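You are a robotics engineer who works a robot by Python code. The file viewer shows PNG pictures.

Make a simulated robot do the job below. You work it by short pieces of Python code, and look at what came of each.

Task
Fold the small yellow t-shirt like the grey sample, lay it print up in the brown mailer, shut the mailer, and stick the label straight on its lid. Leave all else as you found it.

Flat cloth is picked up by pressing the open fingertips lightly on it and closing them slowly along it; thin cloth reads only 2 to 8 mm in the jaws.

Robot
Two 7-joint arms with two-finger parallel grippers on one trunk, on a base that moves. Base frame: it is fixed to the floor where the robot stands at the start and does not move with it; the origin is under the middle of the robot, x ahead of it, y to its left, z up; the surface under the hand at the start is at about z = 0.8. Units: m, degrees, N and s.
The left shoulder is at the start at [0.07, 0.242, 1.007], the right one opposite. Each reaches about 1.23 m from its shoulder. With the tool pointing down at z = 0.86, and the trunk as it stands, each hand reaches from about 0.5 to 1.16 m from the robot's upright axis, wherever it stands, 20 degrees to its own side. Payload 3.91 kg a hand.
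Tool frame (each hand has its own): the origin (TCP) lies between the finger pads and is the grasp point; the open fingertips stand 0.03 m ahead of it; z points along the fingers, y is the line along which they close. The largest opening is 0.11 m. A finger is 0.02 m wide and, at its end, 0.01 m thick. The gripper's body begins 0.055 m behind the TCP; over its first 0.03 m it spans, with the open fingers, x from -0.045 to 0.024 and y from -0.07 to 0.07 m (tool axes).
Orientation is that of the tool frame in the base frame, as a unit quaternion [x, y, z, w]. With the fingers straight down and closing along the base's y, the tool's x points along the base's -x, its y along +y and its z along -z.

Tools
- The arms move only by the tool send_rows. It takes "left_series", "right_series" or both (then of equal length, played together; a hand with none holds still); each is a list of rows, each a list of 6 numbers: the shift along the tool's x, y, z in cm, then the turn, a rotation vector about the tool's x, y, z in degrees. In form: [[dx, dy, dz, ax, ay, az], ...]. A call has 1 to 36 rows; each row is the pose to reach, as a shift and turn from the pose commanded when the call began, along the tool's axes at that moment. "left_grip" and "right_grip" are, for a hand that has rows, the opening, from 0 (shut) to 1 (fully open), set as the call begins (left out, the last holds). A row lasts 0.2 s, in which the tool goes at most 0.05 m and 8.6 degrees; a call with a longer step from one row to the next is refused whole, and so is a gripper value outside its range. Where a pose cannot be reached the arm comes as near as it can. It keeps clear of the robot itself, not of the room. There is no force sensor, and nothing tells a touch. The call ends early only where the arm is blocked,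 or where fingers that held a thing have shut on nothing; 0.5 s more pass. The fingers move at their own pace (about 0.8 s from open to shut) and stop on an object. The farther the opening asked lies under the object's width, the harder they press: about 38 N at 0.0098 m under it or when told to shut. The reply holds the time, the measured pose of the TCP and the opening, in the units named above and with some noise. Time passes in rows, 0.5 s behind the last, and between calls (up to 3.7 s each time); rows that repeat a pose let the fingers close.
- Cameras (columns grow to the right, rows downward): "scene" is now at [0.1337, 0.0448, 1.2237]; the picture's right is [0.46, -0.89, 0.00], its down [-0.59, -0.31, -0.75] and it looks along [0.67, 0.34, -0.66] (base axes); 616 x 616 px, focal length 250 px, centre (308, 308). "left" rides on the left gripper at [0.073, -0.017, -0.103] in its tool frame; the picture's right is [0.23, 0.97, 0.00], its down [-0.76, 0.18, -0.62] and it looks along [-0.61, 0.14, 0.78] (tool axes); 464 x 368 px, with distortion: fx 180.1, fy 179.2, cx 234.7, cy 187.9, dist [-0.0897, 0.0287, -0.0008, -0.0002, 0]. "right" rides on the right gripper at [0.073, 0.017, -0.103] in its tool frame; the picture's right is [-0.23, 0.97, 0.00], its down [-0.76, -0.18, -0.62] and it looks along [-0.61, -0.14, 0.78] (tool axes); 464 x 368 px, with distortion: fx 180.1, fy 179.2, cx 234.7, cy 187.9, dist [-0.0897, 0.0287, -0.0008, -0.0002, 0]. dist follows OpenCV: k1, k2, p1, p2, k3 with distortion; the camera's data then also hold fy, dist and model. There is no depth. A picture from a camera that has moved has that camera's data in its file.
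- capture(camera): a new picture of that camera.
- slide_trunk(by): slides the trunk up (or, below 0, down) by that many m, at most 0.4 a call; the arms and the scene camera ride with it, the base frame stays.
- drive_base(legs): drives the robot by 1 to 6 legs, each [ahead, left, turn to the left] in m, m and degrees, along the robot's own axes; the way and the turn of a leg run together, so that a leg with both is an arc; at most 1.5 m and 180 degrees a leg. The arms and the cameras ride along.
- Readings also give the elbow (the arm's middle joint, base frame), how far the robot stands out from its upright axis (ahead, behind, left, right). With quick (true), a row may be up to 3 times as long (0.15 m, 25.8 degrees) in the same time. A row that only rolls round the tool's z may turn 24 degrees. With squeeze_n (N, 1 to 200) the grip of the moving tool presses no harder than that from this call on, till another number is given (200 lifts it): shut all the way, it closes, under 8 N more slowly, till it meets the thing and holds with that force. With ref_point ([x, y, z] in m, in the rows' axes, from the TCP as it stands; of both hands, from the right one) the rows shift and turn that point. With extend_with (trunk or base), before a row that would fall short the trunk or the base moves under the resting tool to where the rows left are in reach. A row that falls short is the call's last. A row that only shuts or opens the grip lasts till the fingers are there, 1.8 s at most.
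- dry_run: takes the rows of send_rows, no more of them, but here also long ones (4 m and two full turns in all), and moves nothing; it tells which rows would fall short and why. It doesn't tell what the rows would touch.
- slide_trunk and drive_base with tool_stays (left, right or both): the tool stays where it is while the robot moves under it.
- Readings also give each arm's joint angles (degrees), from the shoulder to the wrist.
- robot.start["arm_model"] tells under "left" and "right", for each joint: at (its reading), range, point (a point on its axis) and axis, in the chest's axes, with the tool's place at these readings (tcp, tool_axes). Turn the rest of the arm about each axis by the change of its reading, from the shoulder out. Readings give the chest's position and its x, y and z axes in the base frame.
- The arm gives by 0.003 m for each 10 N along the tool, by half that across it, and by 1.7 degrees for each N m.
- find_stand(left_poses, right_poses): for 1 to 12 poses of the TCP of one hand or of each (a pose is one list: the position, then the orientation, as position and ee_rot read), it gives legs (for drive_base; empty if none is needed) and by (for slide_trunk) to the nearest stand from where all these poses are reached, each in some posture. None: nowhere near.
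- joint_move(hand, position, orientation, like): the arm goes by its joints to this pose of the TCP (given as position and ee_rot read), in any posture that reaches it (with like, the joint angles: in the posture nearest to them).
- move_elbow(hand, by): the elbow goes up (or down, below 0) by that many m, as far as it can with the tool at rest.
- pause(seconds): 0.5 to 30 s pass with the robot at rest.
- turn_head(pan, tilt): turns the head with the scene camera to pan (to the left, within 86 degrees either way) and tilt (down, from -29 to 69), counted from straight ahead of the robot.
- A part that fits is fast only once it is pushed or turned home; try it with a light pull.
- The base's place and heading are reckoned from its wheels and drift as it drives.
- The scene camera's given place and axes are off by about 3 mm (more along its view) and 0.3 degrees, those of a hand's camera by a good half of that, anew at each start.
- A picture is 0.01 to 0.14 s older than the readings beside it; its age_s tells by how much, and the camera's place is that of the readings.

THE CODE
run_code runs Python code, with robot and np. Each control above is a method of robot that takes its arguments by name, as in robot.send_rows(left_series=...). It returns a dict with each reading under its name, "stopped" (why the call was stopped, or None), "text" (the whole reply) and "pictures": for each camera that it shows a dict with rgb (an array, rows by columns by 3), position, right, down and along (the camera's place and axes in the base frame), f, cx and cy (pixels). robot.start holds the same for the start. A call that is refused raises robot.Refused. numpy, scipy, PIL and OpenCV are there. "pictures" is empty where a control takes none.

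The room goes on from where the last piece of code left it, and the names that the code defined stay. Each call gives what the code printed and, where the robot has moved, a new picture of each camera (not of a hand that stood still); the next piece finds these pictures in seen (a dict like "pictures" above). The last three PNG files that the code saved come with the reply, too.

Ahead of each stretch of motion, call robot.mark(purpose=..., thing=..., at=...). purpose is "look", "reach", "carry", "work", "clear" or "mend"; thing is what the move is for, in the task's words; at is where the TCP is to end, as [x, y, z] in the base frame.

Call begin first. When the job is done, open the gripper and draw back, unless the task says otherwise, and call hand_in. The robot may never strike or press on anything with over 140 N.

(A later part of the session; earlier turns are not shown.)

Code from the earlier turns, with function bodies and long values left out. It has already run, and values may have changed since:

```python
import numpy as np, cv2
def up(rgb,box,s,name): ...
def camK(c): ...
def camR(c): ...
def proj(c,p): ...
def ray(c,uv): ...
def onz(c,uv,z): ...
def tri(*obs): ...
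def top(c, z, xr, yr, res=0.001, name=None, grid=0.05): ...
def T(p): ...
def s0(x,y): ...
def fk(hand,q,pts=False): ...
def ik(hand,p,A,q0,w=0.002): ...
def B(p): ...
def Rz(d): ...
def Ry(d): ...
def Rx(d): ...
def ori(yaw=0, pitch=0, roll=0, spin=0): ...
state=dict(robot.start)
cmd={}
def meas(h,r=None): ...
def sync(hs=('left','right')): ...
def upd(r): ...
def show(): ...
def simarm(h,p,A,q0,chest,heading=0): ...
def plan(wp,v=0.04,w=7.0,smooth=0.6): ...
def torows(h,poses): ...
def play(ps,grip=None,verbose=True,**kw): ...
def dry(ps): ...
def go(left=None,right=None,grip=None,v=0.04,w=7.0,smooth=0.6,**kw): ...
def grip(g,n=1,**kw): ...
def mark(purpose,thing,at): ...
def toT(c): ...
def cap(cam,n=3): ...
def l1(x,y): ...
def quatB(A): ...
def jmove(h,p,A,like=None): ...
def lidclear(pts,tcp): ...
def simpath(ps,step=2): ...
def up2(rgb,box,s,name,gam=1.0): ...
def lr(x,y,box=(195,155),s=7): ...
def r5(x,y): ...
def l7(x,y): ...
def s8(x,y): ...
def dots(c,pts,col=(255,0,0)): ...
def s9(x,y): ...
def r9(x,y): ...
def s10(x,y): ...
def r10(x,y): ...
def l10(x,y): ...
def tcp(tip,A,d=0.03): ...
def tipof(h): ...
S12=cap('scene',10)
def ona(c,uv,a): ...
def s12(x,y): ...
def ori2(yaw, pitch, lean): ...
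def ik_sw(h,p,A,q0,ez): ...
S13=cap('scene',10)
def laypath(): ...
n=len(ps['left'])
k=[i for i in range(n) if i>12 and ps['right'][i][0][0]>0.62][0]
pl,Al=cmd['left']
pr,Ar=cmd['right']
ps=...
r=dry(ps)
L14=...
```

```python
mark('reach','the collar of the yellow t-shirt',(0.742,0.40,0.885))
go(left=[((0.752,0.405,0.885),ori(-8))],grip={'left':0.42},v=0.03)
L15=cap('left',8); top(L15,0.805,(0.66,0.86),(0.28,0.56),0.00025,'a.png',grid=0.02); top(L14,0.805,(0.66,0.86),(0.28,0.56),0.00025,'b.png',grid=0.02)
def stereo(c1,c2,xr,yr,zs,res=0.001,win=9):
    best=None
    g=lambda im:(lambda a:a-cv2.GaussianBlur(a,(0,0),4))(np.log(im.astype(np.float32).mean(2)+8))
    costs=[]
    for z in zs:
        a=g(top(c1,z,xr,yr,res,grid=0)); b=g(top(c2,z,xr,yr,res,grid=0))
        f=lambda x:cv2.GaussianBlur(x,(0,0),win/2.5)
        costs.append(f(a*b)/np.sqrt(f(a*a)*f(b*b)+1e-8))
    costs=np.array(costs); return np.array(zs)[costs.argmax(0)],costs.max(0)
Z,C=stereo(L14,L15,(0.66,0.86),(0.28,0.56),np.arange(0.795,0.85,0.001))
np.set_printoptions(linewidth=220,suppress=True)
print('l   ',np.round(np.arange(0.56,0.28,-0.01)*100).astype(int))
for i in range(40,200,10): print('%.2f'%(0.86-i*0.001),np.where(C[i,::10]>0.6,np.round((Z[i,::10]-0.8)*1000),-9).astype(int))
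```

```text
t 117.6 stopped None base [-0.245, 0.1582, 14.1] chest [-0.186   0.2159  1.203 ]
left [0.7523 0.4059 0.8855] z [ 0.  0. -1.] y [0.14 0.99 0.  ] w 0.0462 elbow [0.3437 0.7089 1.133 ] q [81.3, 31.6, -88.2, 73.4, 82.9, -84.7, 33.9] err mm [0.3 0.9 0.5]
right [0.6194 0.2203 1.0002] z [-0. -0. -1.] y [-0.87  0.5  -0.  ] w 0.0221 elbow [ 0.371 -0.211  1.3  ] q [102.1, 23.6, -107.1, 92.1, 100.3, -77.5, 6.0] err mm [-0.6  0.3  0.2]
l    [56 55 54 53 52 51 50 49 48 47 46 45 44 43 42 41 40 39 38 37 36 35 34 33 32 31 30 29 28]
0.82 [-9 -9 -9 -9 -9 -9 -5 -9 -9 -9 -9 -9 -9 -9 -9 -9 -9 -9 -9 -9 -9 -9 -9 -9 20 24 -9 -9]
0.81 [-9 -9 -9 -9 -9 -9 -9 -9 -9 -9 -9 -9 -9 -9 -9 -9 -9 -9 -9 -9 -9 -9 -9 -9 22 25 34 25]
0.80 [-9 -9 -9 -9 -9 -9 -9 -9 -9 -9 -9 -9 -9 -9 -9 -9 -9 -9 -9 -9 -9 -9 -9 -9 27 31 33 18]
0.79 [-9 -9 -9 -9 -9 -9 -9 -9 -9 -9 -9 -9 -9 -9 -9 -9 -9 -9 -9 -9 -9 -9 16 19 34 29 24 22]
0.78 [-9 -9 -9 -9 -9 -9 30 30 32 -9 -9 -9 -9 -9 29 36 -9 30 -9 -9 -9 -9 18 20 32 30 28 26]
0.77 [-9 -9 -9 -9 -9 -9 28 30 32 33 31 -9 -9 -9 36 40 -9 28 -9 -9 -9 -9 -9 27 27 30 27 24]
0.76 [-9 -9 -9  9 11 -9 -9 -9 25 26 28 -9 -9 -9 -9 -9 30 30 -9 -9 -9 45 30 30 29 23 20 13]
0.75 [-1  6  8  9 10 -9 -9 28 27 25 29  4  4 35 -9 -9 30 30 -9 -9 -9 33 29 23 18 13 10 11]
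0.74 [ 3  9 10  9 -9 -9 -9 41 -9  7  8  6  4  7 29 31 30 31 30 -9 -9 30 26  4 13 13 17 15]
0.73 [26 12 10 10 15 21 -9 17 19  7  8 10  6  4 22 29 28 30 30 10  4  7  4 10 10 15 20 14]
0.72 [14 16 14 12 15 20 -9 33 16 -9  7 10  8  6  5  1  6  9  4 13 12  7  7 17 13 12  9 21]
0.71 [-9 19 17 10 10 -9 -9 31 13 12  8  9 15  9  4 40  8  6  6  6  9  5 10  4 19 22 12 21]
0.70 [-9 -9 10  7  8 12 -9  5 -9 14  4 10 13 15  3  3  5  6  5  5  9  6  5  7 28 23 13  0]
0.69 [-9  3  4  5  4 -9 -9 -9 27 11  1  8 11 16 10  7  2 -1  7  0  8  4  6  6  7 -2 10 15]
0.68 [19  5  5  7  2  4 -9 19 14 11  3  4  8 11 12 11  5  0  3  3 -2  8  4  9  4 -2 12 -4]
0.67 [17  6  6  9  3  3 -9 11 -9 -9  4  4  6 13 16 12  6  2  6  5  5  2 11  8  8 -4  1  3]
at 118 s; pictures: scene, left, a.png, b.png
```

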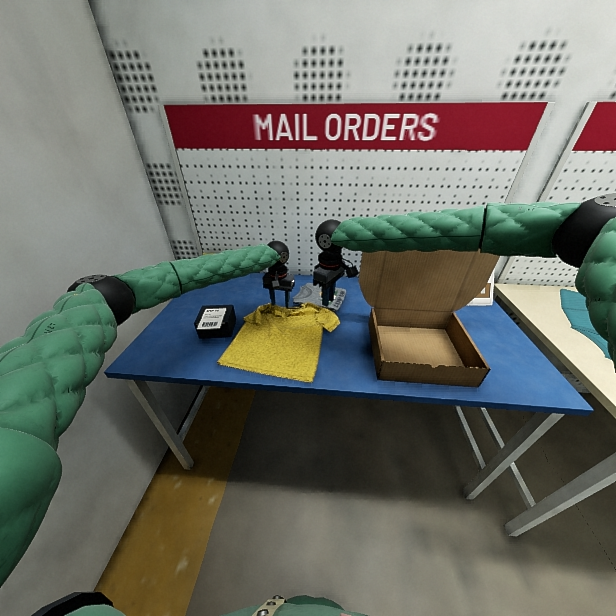

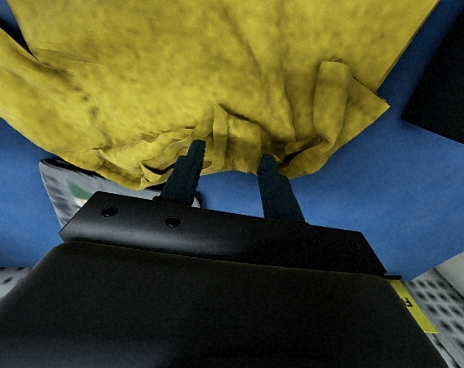

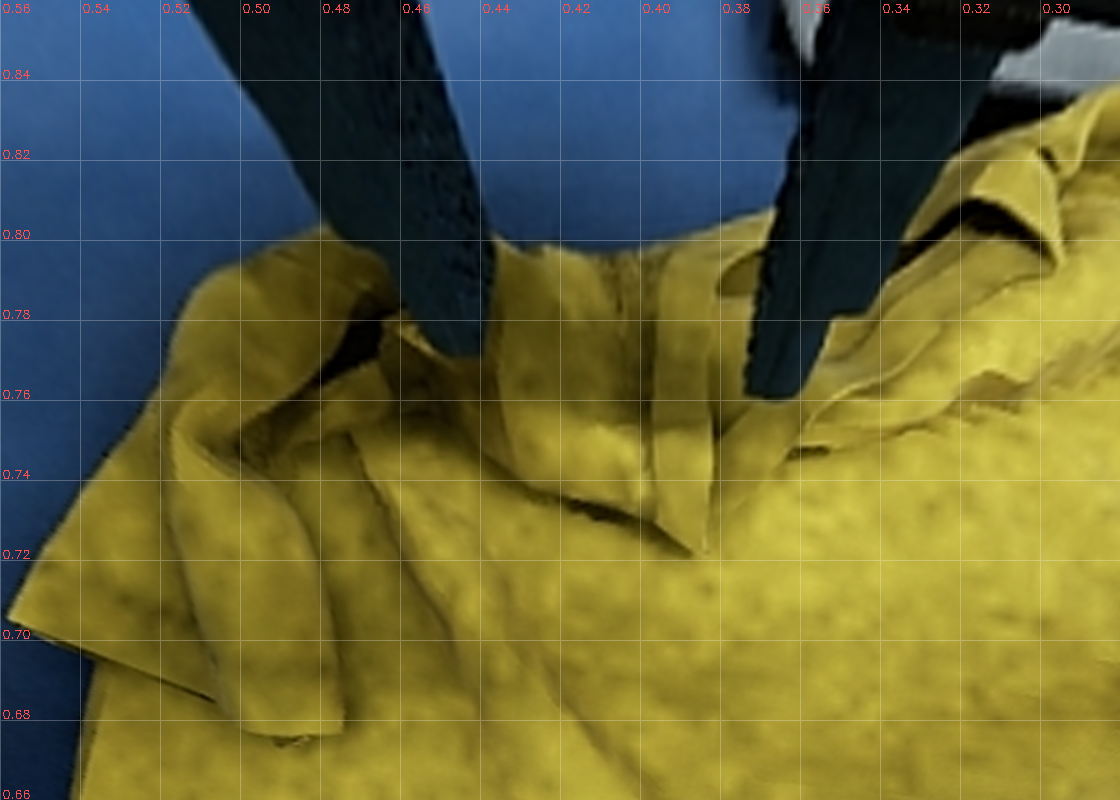

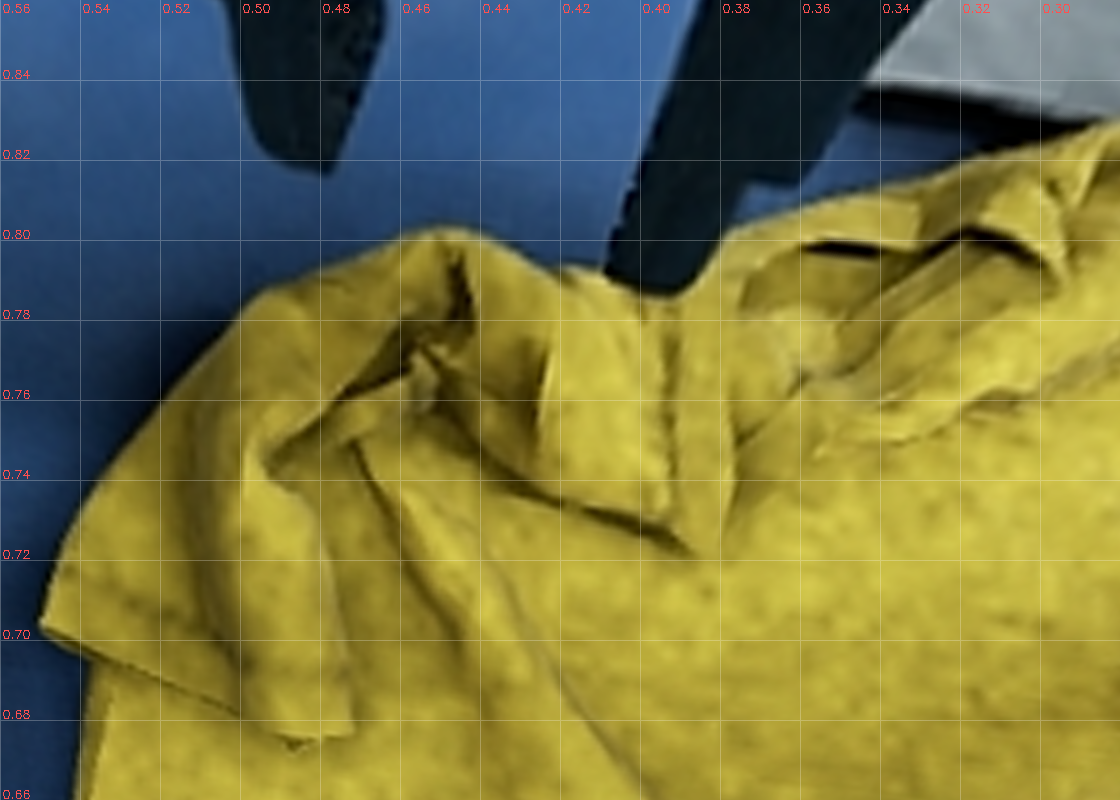

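```python
A=ori(-105)
ps=plan({'left':[(tcp((0.733,0.403,0.848),A),A),(tcp((0.733,0.403,0.812),A),A)]},v=[0.03,0.015],w=8.3); simpath(ps)
A2=ori2(-100,0,-30)
r=dry({'left':ps['left']+[(tcp((0.86,0.41,0.81),A2),A2)]})
if 'every row' in r['text']:
    mark('reach','the collar of the yellow t-shirt',ps['left'][-1][0])
    play(ps,{'left':0.37},verbose=False)
    grip({'left':0.0},squeeze_n=15)
    L16=cap('left',4); up2(L16['rgb'],(100,0,380,220),4,'a.png',0.8)
```

```text
left q [ 79.  32. -92.  74.  84. -80. -62.] elbow [0.35 0.71 1.12] lid clear 0.223 ik err 0.0 lmax 0.71
dry: 17 rows; left hand would fall short: row 17 (row 17: the arm is stretched; short by 0.046 m and 11.0 degrees; no clear posture reaches the last pose from here; it does with the base 0.2 m ahead and 0.0 to the left; with extend_with the robot looks for a place from which the rows are in reach)
at 118 s; pictures: scene
```

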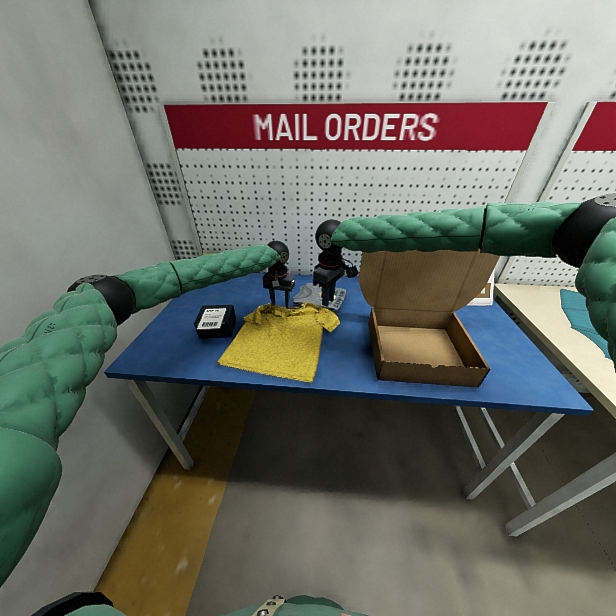

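```python
A2=ori2(-100,0,0)
r=dry({'left':ps['left']+[(tcp((0.86,0.41,0.81),A2),A2)]})
if 'every row' in r['text']:
    mark('reach','the collar of the yellow t-shirt',ps['left'][-1][0])
    play(ps,{'left':0.37},verbose=False)
    grip({'left':0.0},squeeze_n=15)
    L16=cap('left',4); up2(L16['rgb'],(100,0,380,220),4,'a.png',0.8)
```

```text
dry: 17 rows; every row is in reach
t 123.4 stopped None base [-0.245, 0.1582, 14.1] chest [-0.186   0.2159  1.2056]
left [0.7329 0.4036 0.8423] z [ 0. -0. -1.] y [ 0.97 -0.26  0.  ] w 0.0017 elbow [0.3384 0.7164 1.122 ] q [79.9, 32.4, -91.1, 75.5, 82.8, -81.0, -61.3] err mm [-0.1  0.6  0.3]
right [0.6195 0.2203 1.    ] z [-0. -0. -1.] y [-0.87  0.5  -0.  ] w 0.0221 elbow [ 0.371 -0.211  1.301] q [102.0, 23.6, -107.2, 92.1, 100.2, -77.4, 6.0] err mm [-0.5  0.3  0. ]
at 123 s; pictures: scene, left, a.png
```

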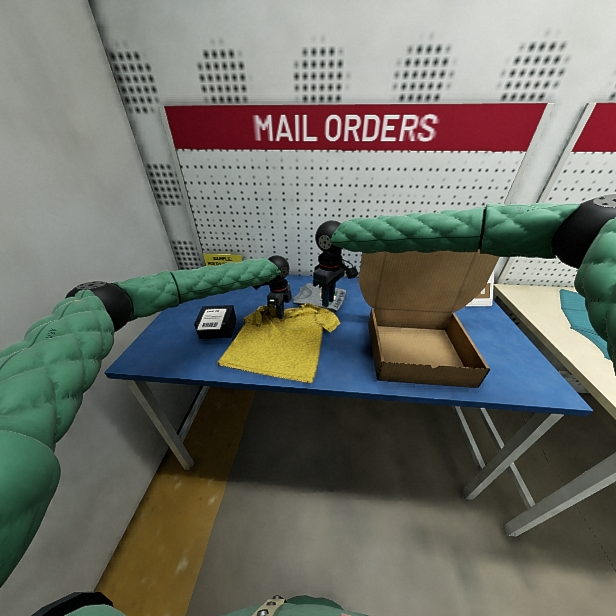

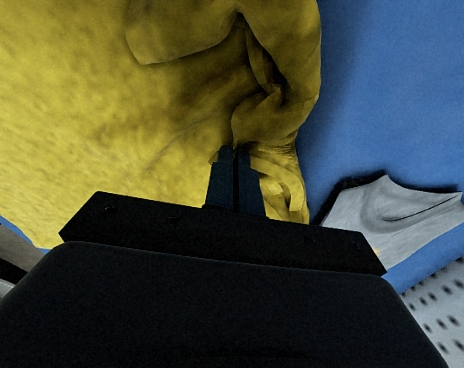

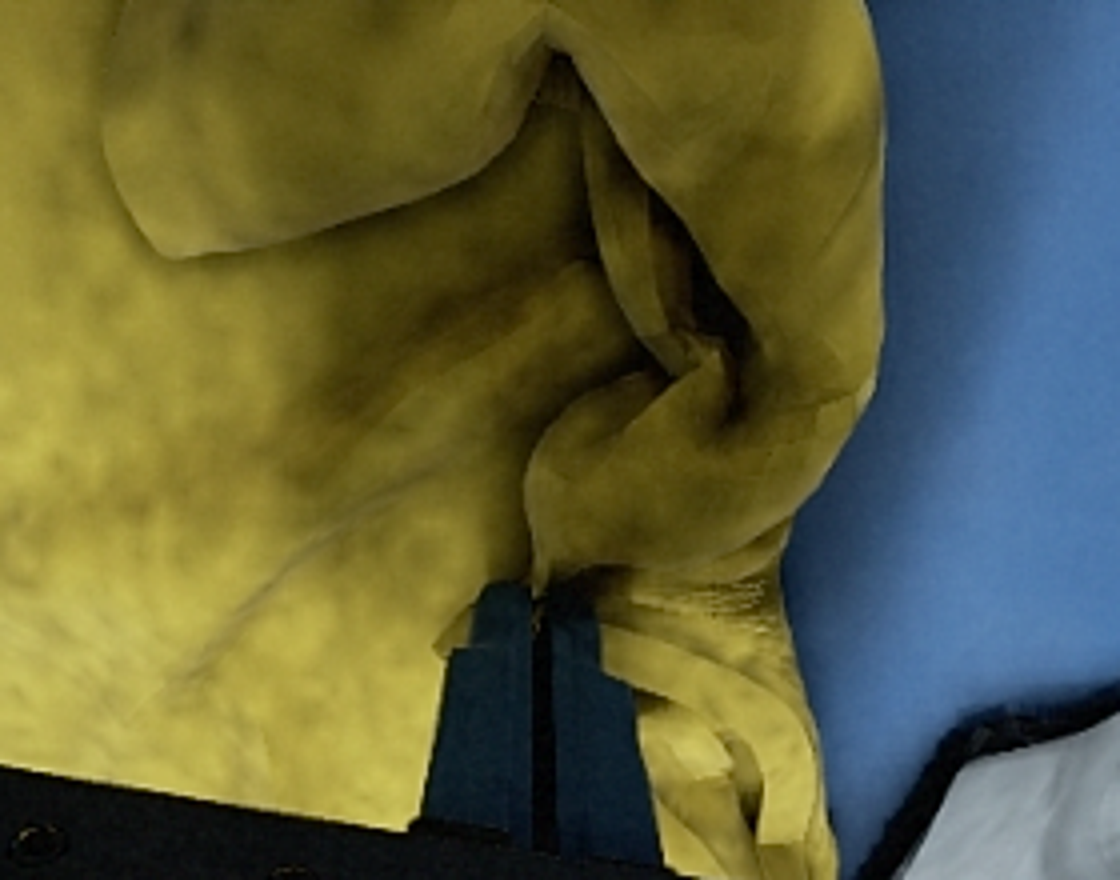

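```python
A2=ori(-98)
mark('work','the collar of the yellow t-shirt',tcp((0.862,0.412,0.808),A2))
go(left=[(tcp((0.75,0.405,0.85),A),A),(tcp((0.80,0.408,0.862),A2),A2),(tcp((0.845,0.411,0.835),A2),A2),(tcp((0.862,0.412,0.808),A2),A2)],v=0.022)
L16=cap('left',4); up2(L16['rgb'],(0,0,464,240),3,'a.png',0.8)
S16=cap('scene',8); top(S16,0.805,(0.35,0.95),(0.0,0.75),0.0007,'b.png')
```

```text
t 125.9 stopped None base [-0.245, 0.1582, 14.1] chest [-0.1857  0.2152  1.2047]
left [0.8624 0.4122 0.8391] z [ 0.  0. -1.] y [ 0.99 -0.14  0.  ] w 0.002 elbow [0.387  0.5889 1.115 ] q [80.0, 17.9, -88.5, 43.1, 84.0, -81.4, -72.4] err mm [0.4 0.2 1.1]
right [0.6192 0.2196 1.0003] z [-0. -0. -1.] y [-0.87  0.5  -0.  ] w 0.0221 elbow [ 0.371 -0.211  1.301] q [102.1, 23.6, -107.1, 92.2, 100.2, -77.4, 6.0] err mm [-0.8 -0.4  0.3]
at 126 s; pictures: scene, left, a.png, b.png
```

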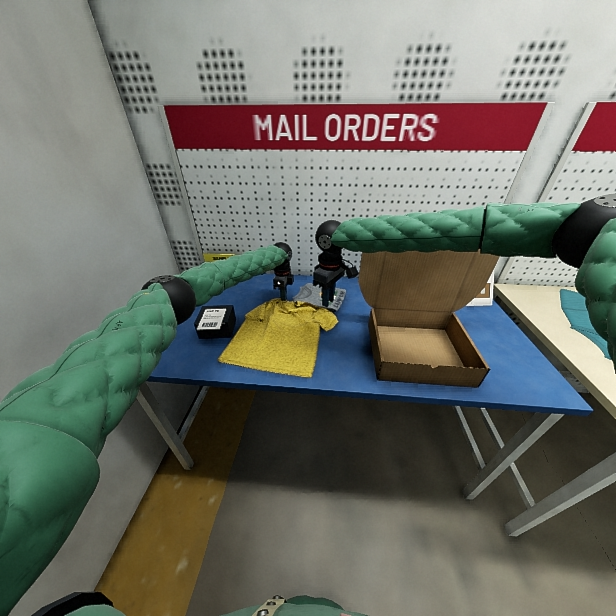

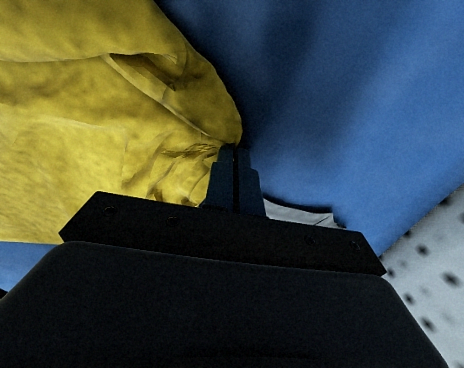

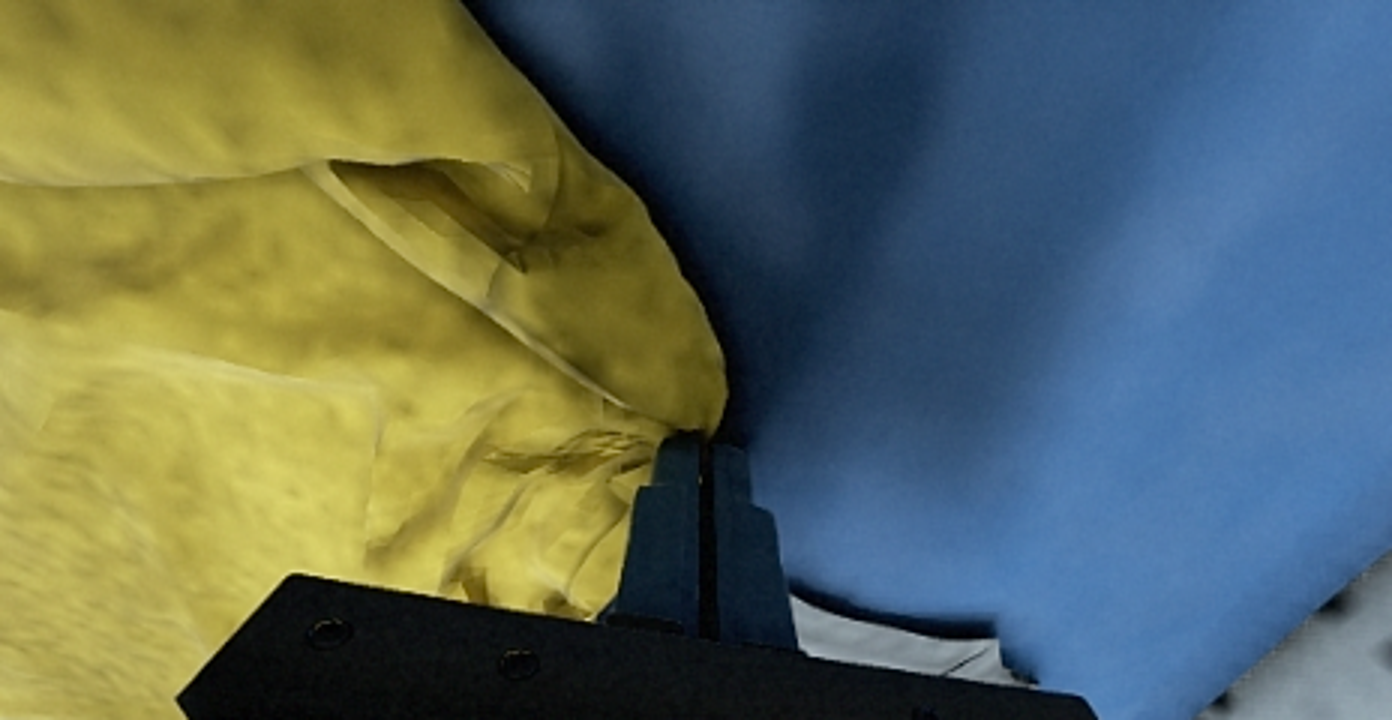

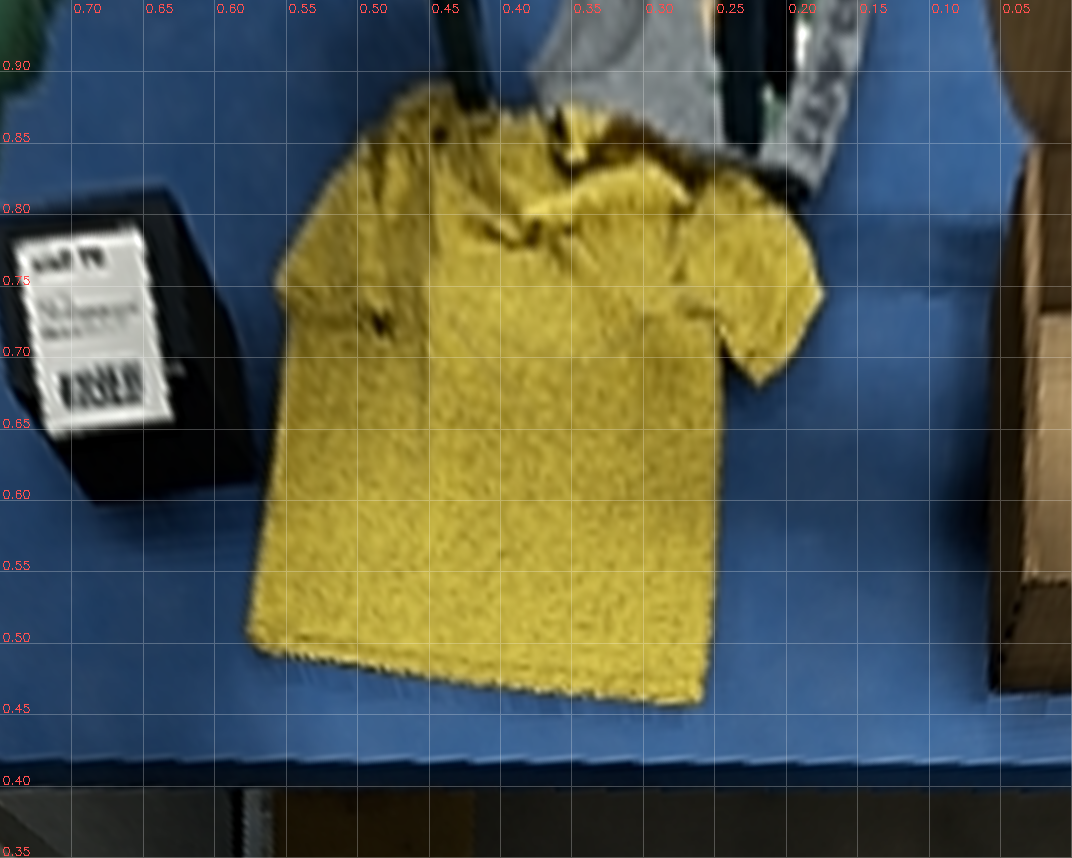

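```python
p,A=cmd['left']
mark('reach','the left sleeve of the yellow t-shirt',(0.77,0.45,0.96))
go(left=[(p+[0,0,0.002],A),(p+[0,0,0.05],A),((0.77,0.45,0.96),ori(-85))],grip={'left':0.3},v=[0.001,0.02,0.035])
L17=cap('left',8); top(L17,0.805,(0.62,0.92),(0.14,0.62),0.0004,'a.png')
```

```text
t 128.9 stopped None base [-0.2449, 0.1582, 14.1] chest [-0.1857  0.2162  1.204 ]
left [0.7705 0.4495 0.9602] z [-0.  0. -1.] y [ 1.    0.08 -0.  ] w 0.033 elbow [0.3396 0.7254 1.174 ] q [86.1, 33.4, -88.0, 71.4, 86.4, -88.4, -47.3] err mm [ 0.5 -0.5  0.2]
right [0.62   0.2201 0.9997] z [-0. -0. -1.] y [-0.86  0.5  -0.  ] w 0.0221 elbow [ 0.3709 -0.2111  1.3   ] q [102.0, 23.6, -107.1, 92.0, 100.3, -77.5, 5.9] err mm [-0.   0.1 -0.3]
at 129 s; pictures: scene, left, a.png
```

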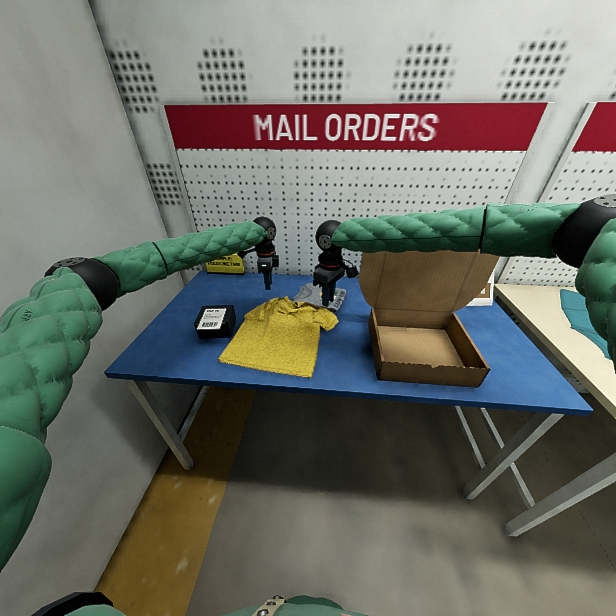

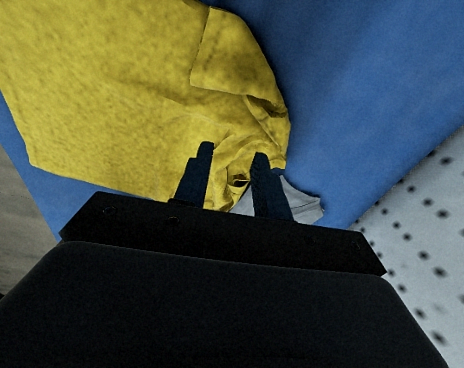

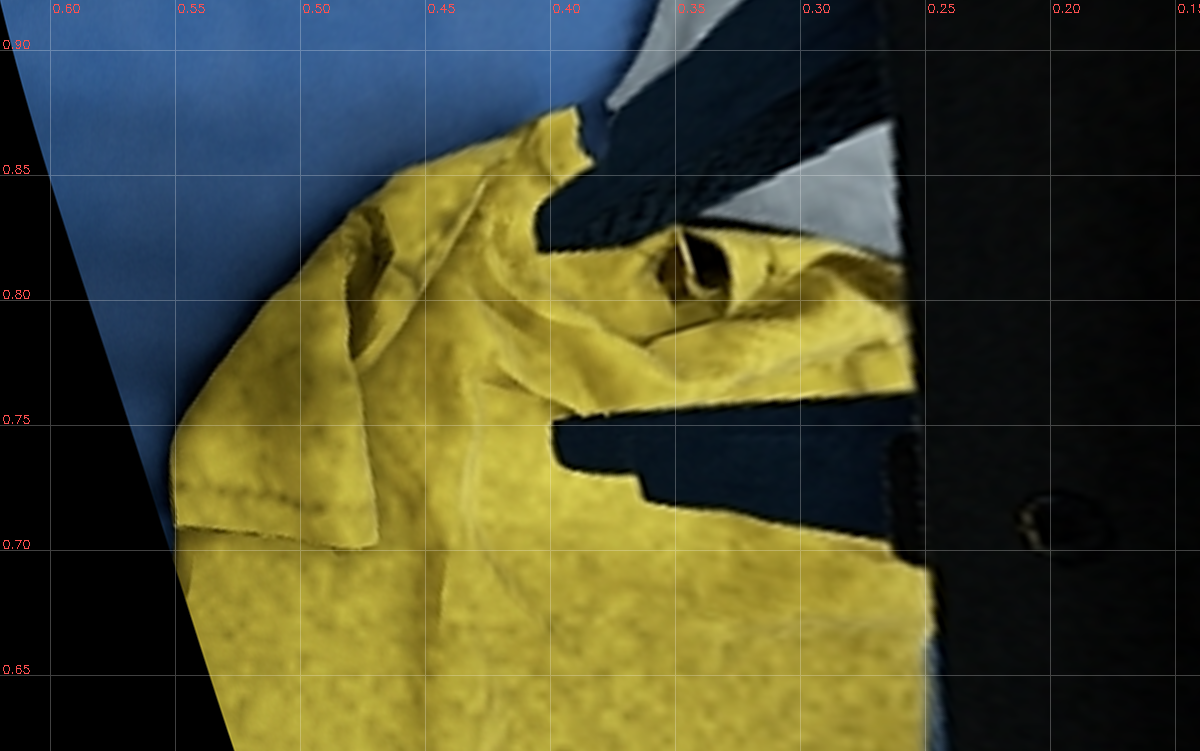

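```python
mark('reach','the left sleeve of the yellow t-shirt',(0.714,0.484,0.88))
go(left=[((0.716,0.484,0.88),ori(-92))],v=0.03)
L18=cap('left',8); top(L18,0.81,(0.64,0.84),(0.38,0.58),0.00025,'a.png',grid=0.02)
def hmap(c1,c2,xr,yr,zs=np.arange(0.795,0.85,0.001),step=10):
    Z,C=stereo(c1,c2,xr,yr,zs)
    print('l    ',' '.join('%3d'%round((yr[1]-j*0.001)*100) for j in range(0,Z.shape[1],step)))
    for i in range(0,Z.shape[0],step): print('%.3f'%(xr[1]-i*0.001),' '.join('%3d'%round((Z[i,j]-0.8)*1000) if C[i,j]>0.6 else '  .' for j in range(0,Z.shape[1],step)))
hmap(L17,L18,(0.66,0.80),(0.42,0.56))
```

```text
t 130.6 stopped None base [-0.2449, 0.1582, 14.1] chest [-0.1863  0.2165  1.2032]
left [0.7162 0.4845 0.8805] z [-0. -0. -1.] y [ 1.   -0.03 -0.  ] w 0.033 elbow [0.3029 0.7768 1.14  ] q [81.6, 40.0, -89.9, 80.3, 84.1, -83.2, -51.2] err mm [0.2 0.5 0.5]
right [0.6197 0.2201 0.9999] z [-0. -0. -1.] y [-0.87  0.5  -0.  ] w 0.0221 elbow [ 0.3707 -0.212   1.3   ] q [102.1, 23.7, -107.1, 92.0, 100.3, -77.5, 5.9] err mm [-0.3  0.1 -0.1]
l      56  55  54  53  52  51  50  49  48  47  46  45  44  43  42
0.800   .   .   2  -4  -5  -3   .  20  19  18  12  10  12   .   .
0.790   .   .  -5  -4  -2   8  21  19  18  17  11   9   .   .   .
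0.780  -5  -4  -5  -2   2  17  24  20  20  17   4   .   .   .   .
0.770  -4  -5  -4   0  12  18  24  21  21  15   .   .   .   .   .
0.760  -5   2  -4  12  11  19  22  24   .   .   .   .   .   .   .
0.750   5   7  10  49   .  14  23  -5   .   .   .   .   .   .   .
0.740   3   4   8   7   .  11  20   .  12   .   .   .   .   .   .
0.730   5   7  13  10   9  11  17  22  14  13   .   .   .   8   4
0.720  44  13  17  11   9  11  14  20  15  13   7  13  12   7   3
0.710  38   .  17  11   7   8  10   .  16  13   8   .  13   .   4
0.700   .   .  11   8  -2   6   7   8   .   .   .   .   .   .   .
0.690   .  -2   .   7   1   1   2   3   .   .   .   .   .   .  41
0.680   .   .   .   2   4   2   3   2   .   .   .   .   .   .  47
0.670   .   .   .   .   2   3   4   3   2   .   .   .   .   .   .
at 131 s; pictures: scene, left, a.png
```

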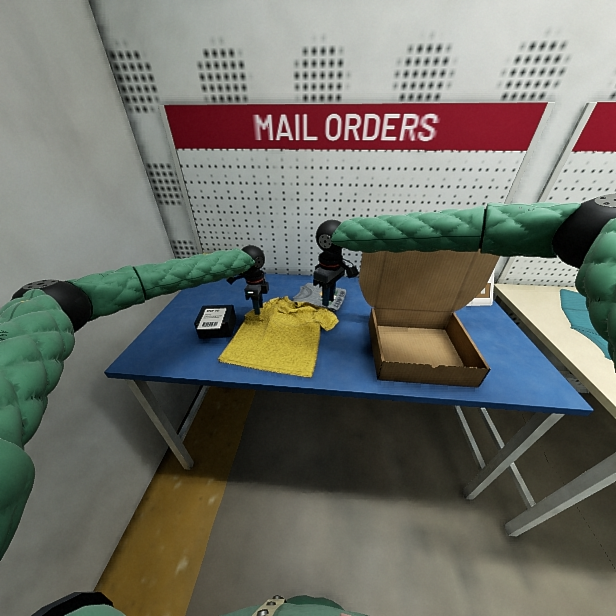

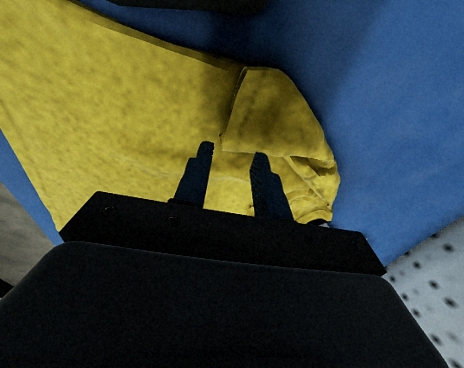

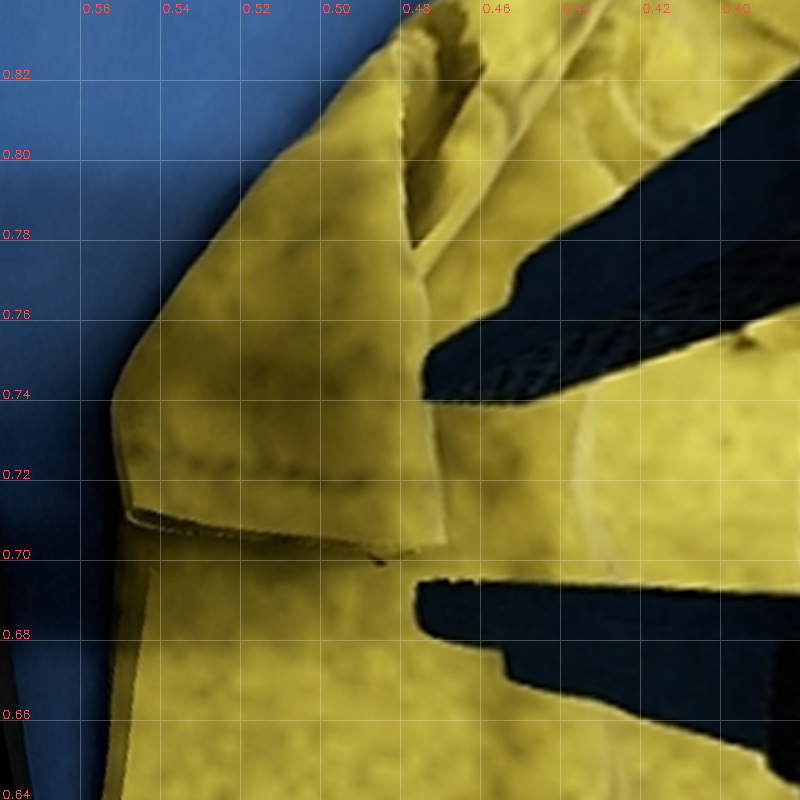

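```python
A=ori(-92)
go(left=[(tcp((0.714,0.482,0.8065),A),A)],v=0.015,verbose=False)
grip({'left':0.0})
L16=cap('left',4); up2(L16['rgb'],(100,0,380,220),4,'a.png',0.8)
```

```text
t 134.5 stopped None base [-0.245, 0.1582, 14.1] chest [-0.1865  0.2166  1.2037]
left [0.7144 0.4828 0.837 ] z [ 0.01 -0.   -1.  ] y [ 1.   -0.03  0.01] w 0.0033 elbow [0.3029 0.7727 1.122 ] q [79.4, 39.4, -91.1, 79.2, 82.7, -80.1, -51.2] err mm [0.4 0.8 0.5]
right [0.6195 0.2203 1.0001] z [-0. -0. -1.] y [-0.87  0.5  -0.  ] w 0.0221 elbow [ 0.371  -0.211   1.2999] q [102.0, 23.6, -107.1, 92.0, 100.3, -77.5, 5.9] err mm [-0.5  0.3  0.1]
at 135 s; pictures: scene, left, a.png
```

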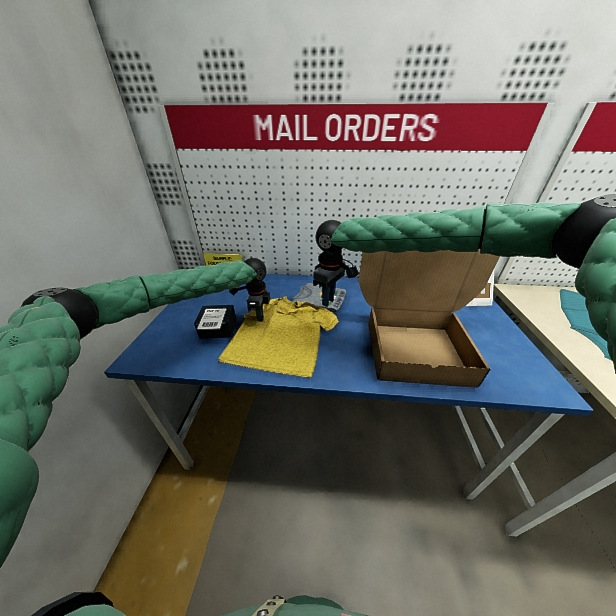

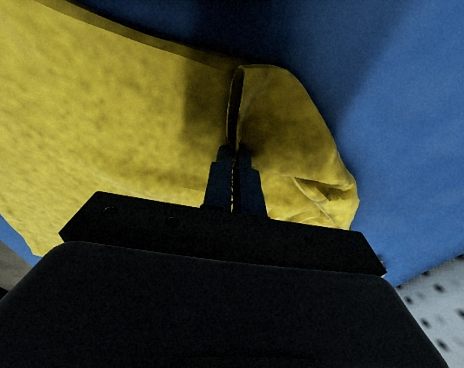

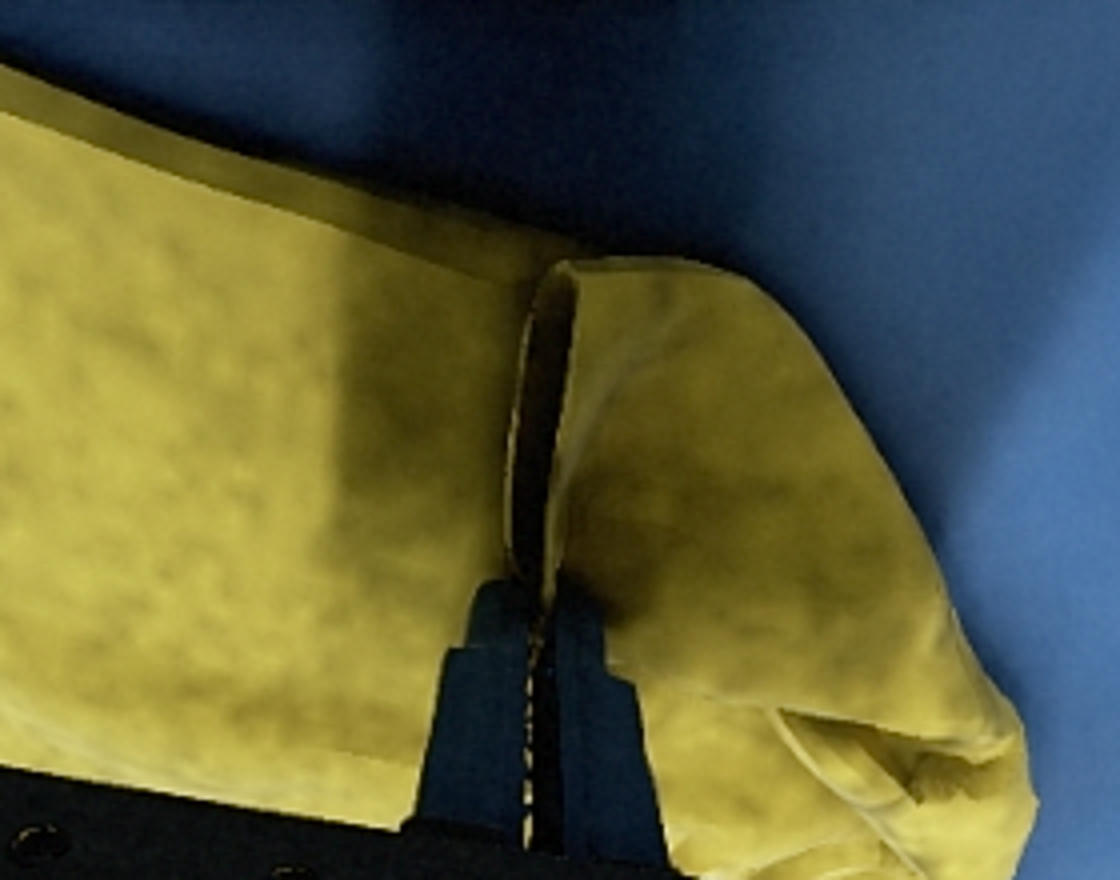

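```python
A2=ori(8)
ps=plan({'left':[(tcp((0.725,0.497,0.85),ori(-75)),ori(-75)),(tcp((0.76,0.54,0.868),ori(-40)),ori(-40)),(tcp((0.795,0.58,0.84),ori(-8)),ori(-8)),(tcp((0.805,0.596,0.807),A2),A2)]},v=0.022,w=8); r=dry(ps)
if 'every row' in r['text']:
    mark('work','the left sleeve of the yellow t-shirt',ps['left'][-1][0])
    play(ps)
    S16=cap('scene',8); top(S16,0.805,(0.35,0.95),(0.0,0.75),0.0007,'b.png')
```

```text
dry: 15 rows; every row is in reach
t 137.9 stopped None base [-0.245, 0.1582, 14.1] chest [-0.186   0.2168  1.2033]
left [0.8051 0.5964 0.8381] z [ 0. -0. -1.] y [-0.14  0.99 -0.  ] w 0.0033 elbow [0.3206 0.7445 1.118 ] q [79.0, 35.9, -87.8, 57.6, 84.5, -80.9, 30.0] err mm [0.1 0.4 1.1]
right [0.6195 0.2203 1.0002] z [-0. -0. -1.] y [-0.87  0.5  -0.  ] w 0.0221 elbow [ 0.3707 -0.212   1.3   ] q [102.1, 23.7, -107.1, 92.1, 100.3, -77.5, 5.9] err mm [-0.5  0.3  0.2]
at 138 s; pictures: scene, left, b.png
```

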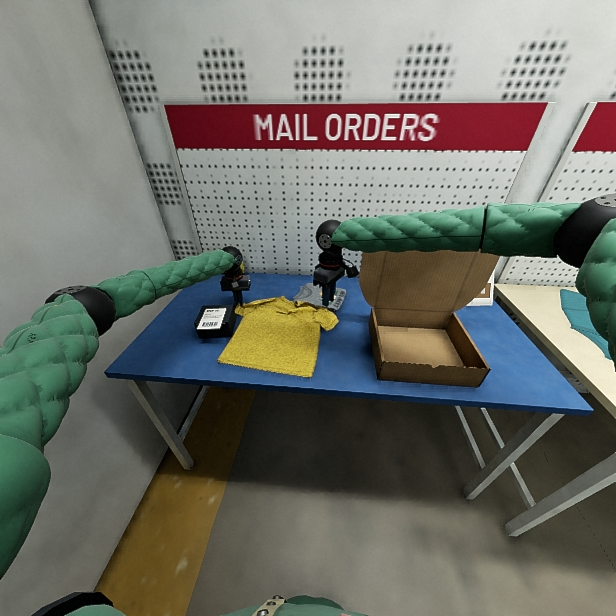

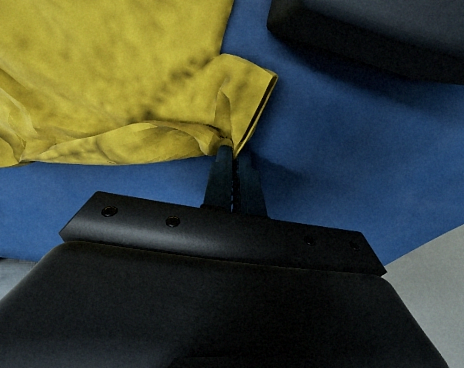

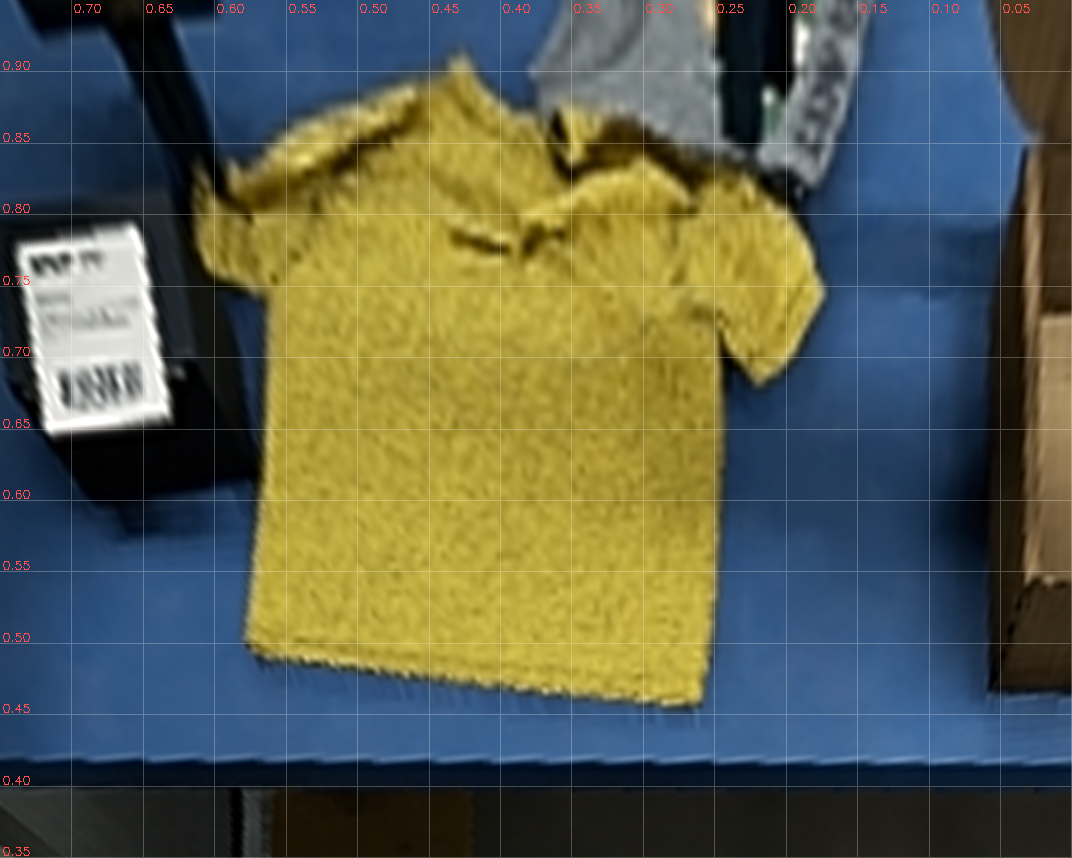

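```python
A2=ori(-5)
mark('work','the left sleeve of the yellow t-shirt',tcp((0.838,0.602,0.807),A2))
go(left=[(tcp((0.825,0.60,0.818),A2),A2),(tcp((0.838,0.602,0.807),A2),A2)],v=0.012)
L16=cap('left',6); top(L16,0.805,(0.72,0.92),(0.36,0.68),0.0003,'a.png',grid=0.02)
S16=cap('scene',8); top(S16,0.805,(0.35,0.95),(0.0,0.75),0.0007,'b.png')
```

```text
t 139.5 stopped None base [-0.245, 0.1582, 14.1] chest [-0.1857  0.2166  1.2032]
left [0.8384 0.6023 0.8371] z [ 0. -0. -1.] y [ 0.09  1.   -0.  ] w 0.0033 elbow [0.3423 0.7072 1.115 ] q [79.1, 31.3, -86.9, 47.9, 84.6, -81.1, 11.8] err mm [0.4 0.3 0.1]
right [0.6192 0.2204 1.0001] z [-0. -0. -1.] y [-0.87  0.5  -0.  ] w 0.0221 elbow [ 0.3707 -0.212   1.301 ] q [102.1, 23.7, -107.1, 92.2, 100.3, -77.5, 6.0] err mm [-0.8  0.4  0.1]
at 140 s; pictures: scene, left, a.png, b.png
```

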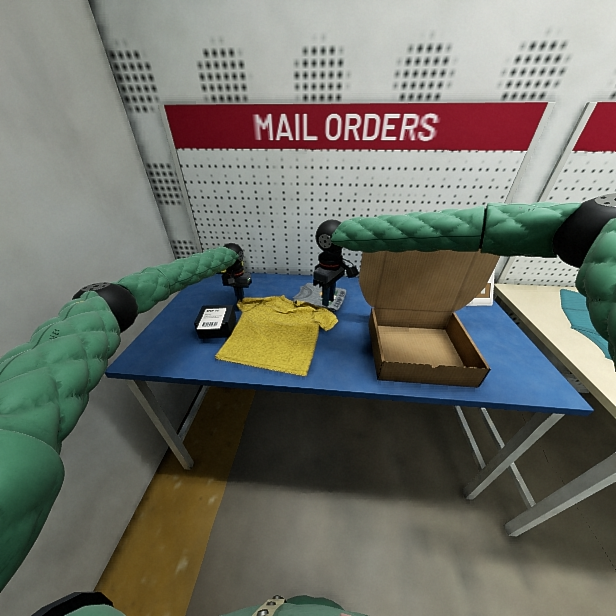

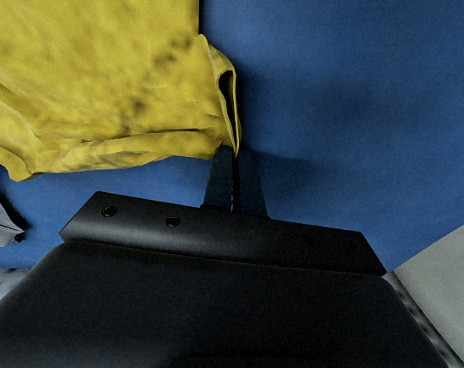

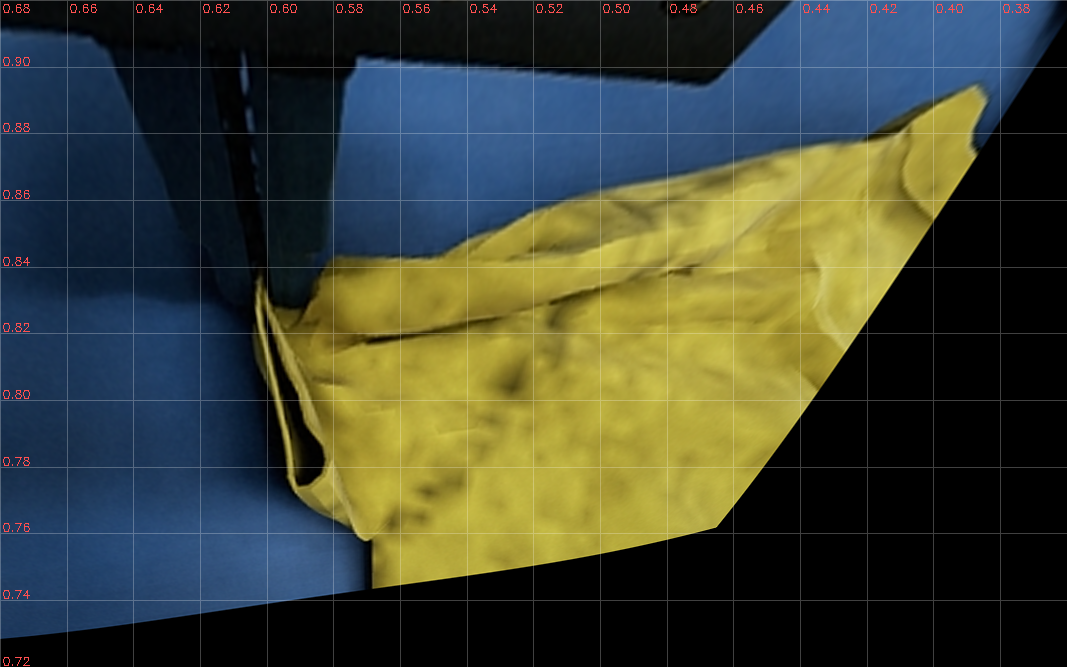

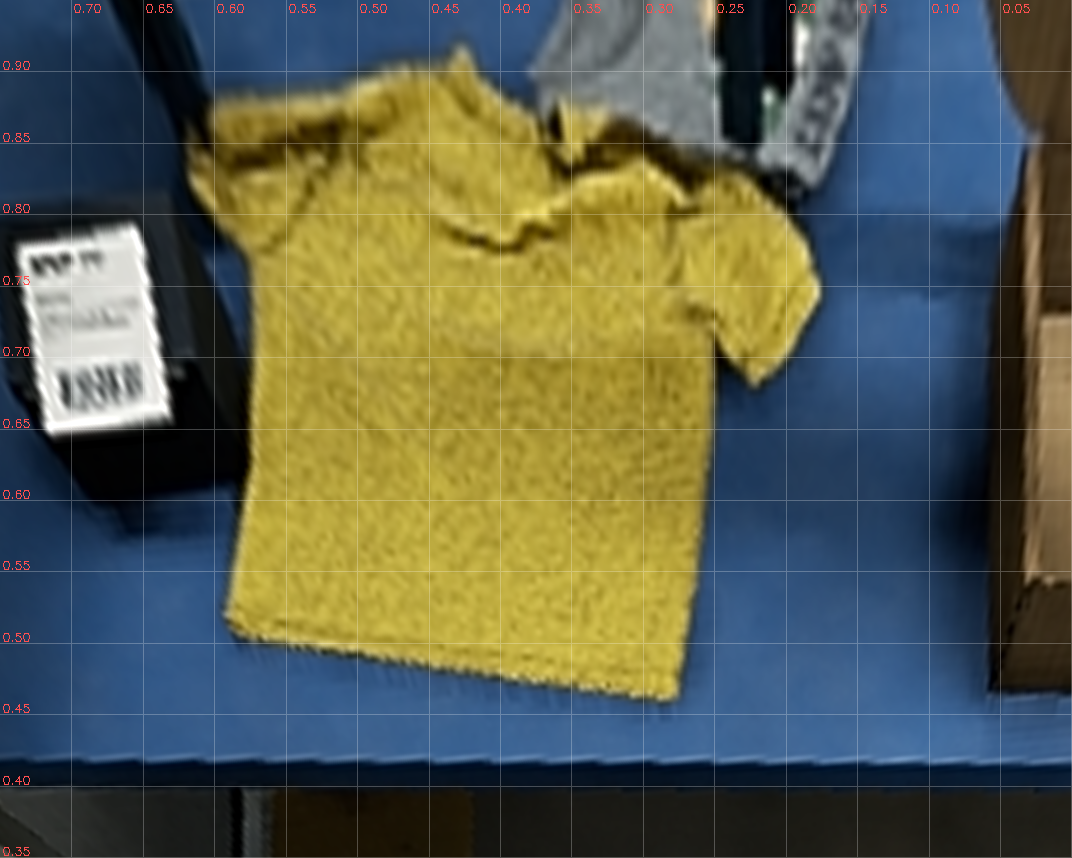

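```python
p,A=cmd['left']
mark('clear','the yellow t-shirt',(0.79,0.46,1.0))
go(left=[(p+[0,0,0.002],A),(p+[0,0,0.055],A),((0.79,0.46,1.0),ori(-10))],grip={'left':0.3},v=[0.001,0.02,0.04])
L19=cap('left',8); top(L19,0.805,(0.62,0.95),(0.14,0.66),0.0004,'a.png')
S19=cap('scene',8); top(S19,0.805,(0.35,0.95),(0.0,0.75),0.0007,'b.png')
```

```text
t 142.9 stopped None base [-0.245, 0.1583, 14.1] chest [-0.1857  0.2162  1.2035]
left [0.7904 0.4606 1.0002] z [ 0.01  0.01 -1.  ] y [0.17 0.99 0.01] w 0.0333 elbow [0.3463 0.7154 1.188 ] q [87.7, 32.3, -85.8, 67.6, 86.3, -91.5, 25.3] err mm [0.4 0.6 0.2]
right [0.6195 0.2206 0.9999] z [-0. -0. -1.] y [-0.87  0.5  -0.  ] w 0.0221 elbow [ 0.371 -0.211  1.3  ] q [102.1, 23.6, -107.1, 92.1, 100.3, -77.5, 6.0] err mm [-0.5  0.6 -0.1]
at 143 s; pictures: scene, left, a.png, b.png
```

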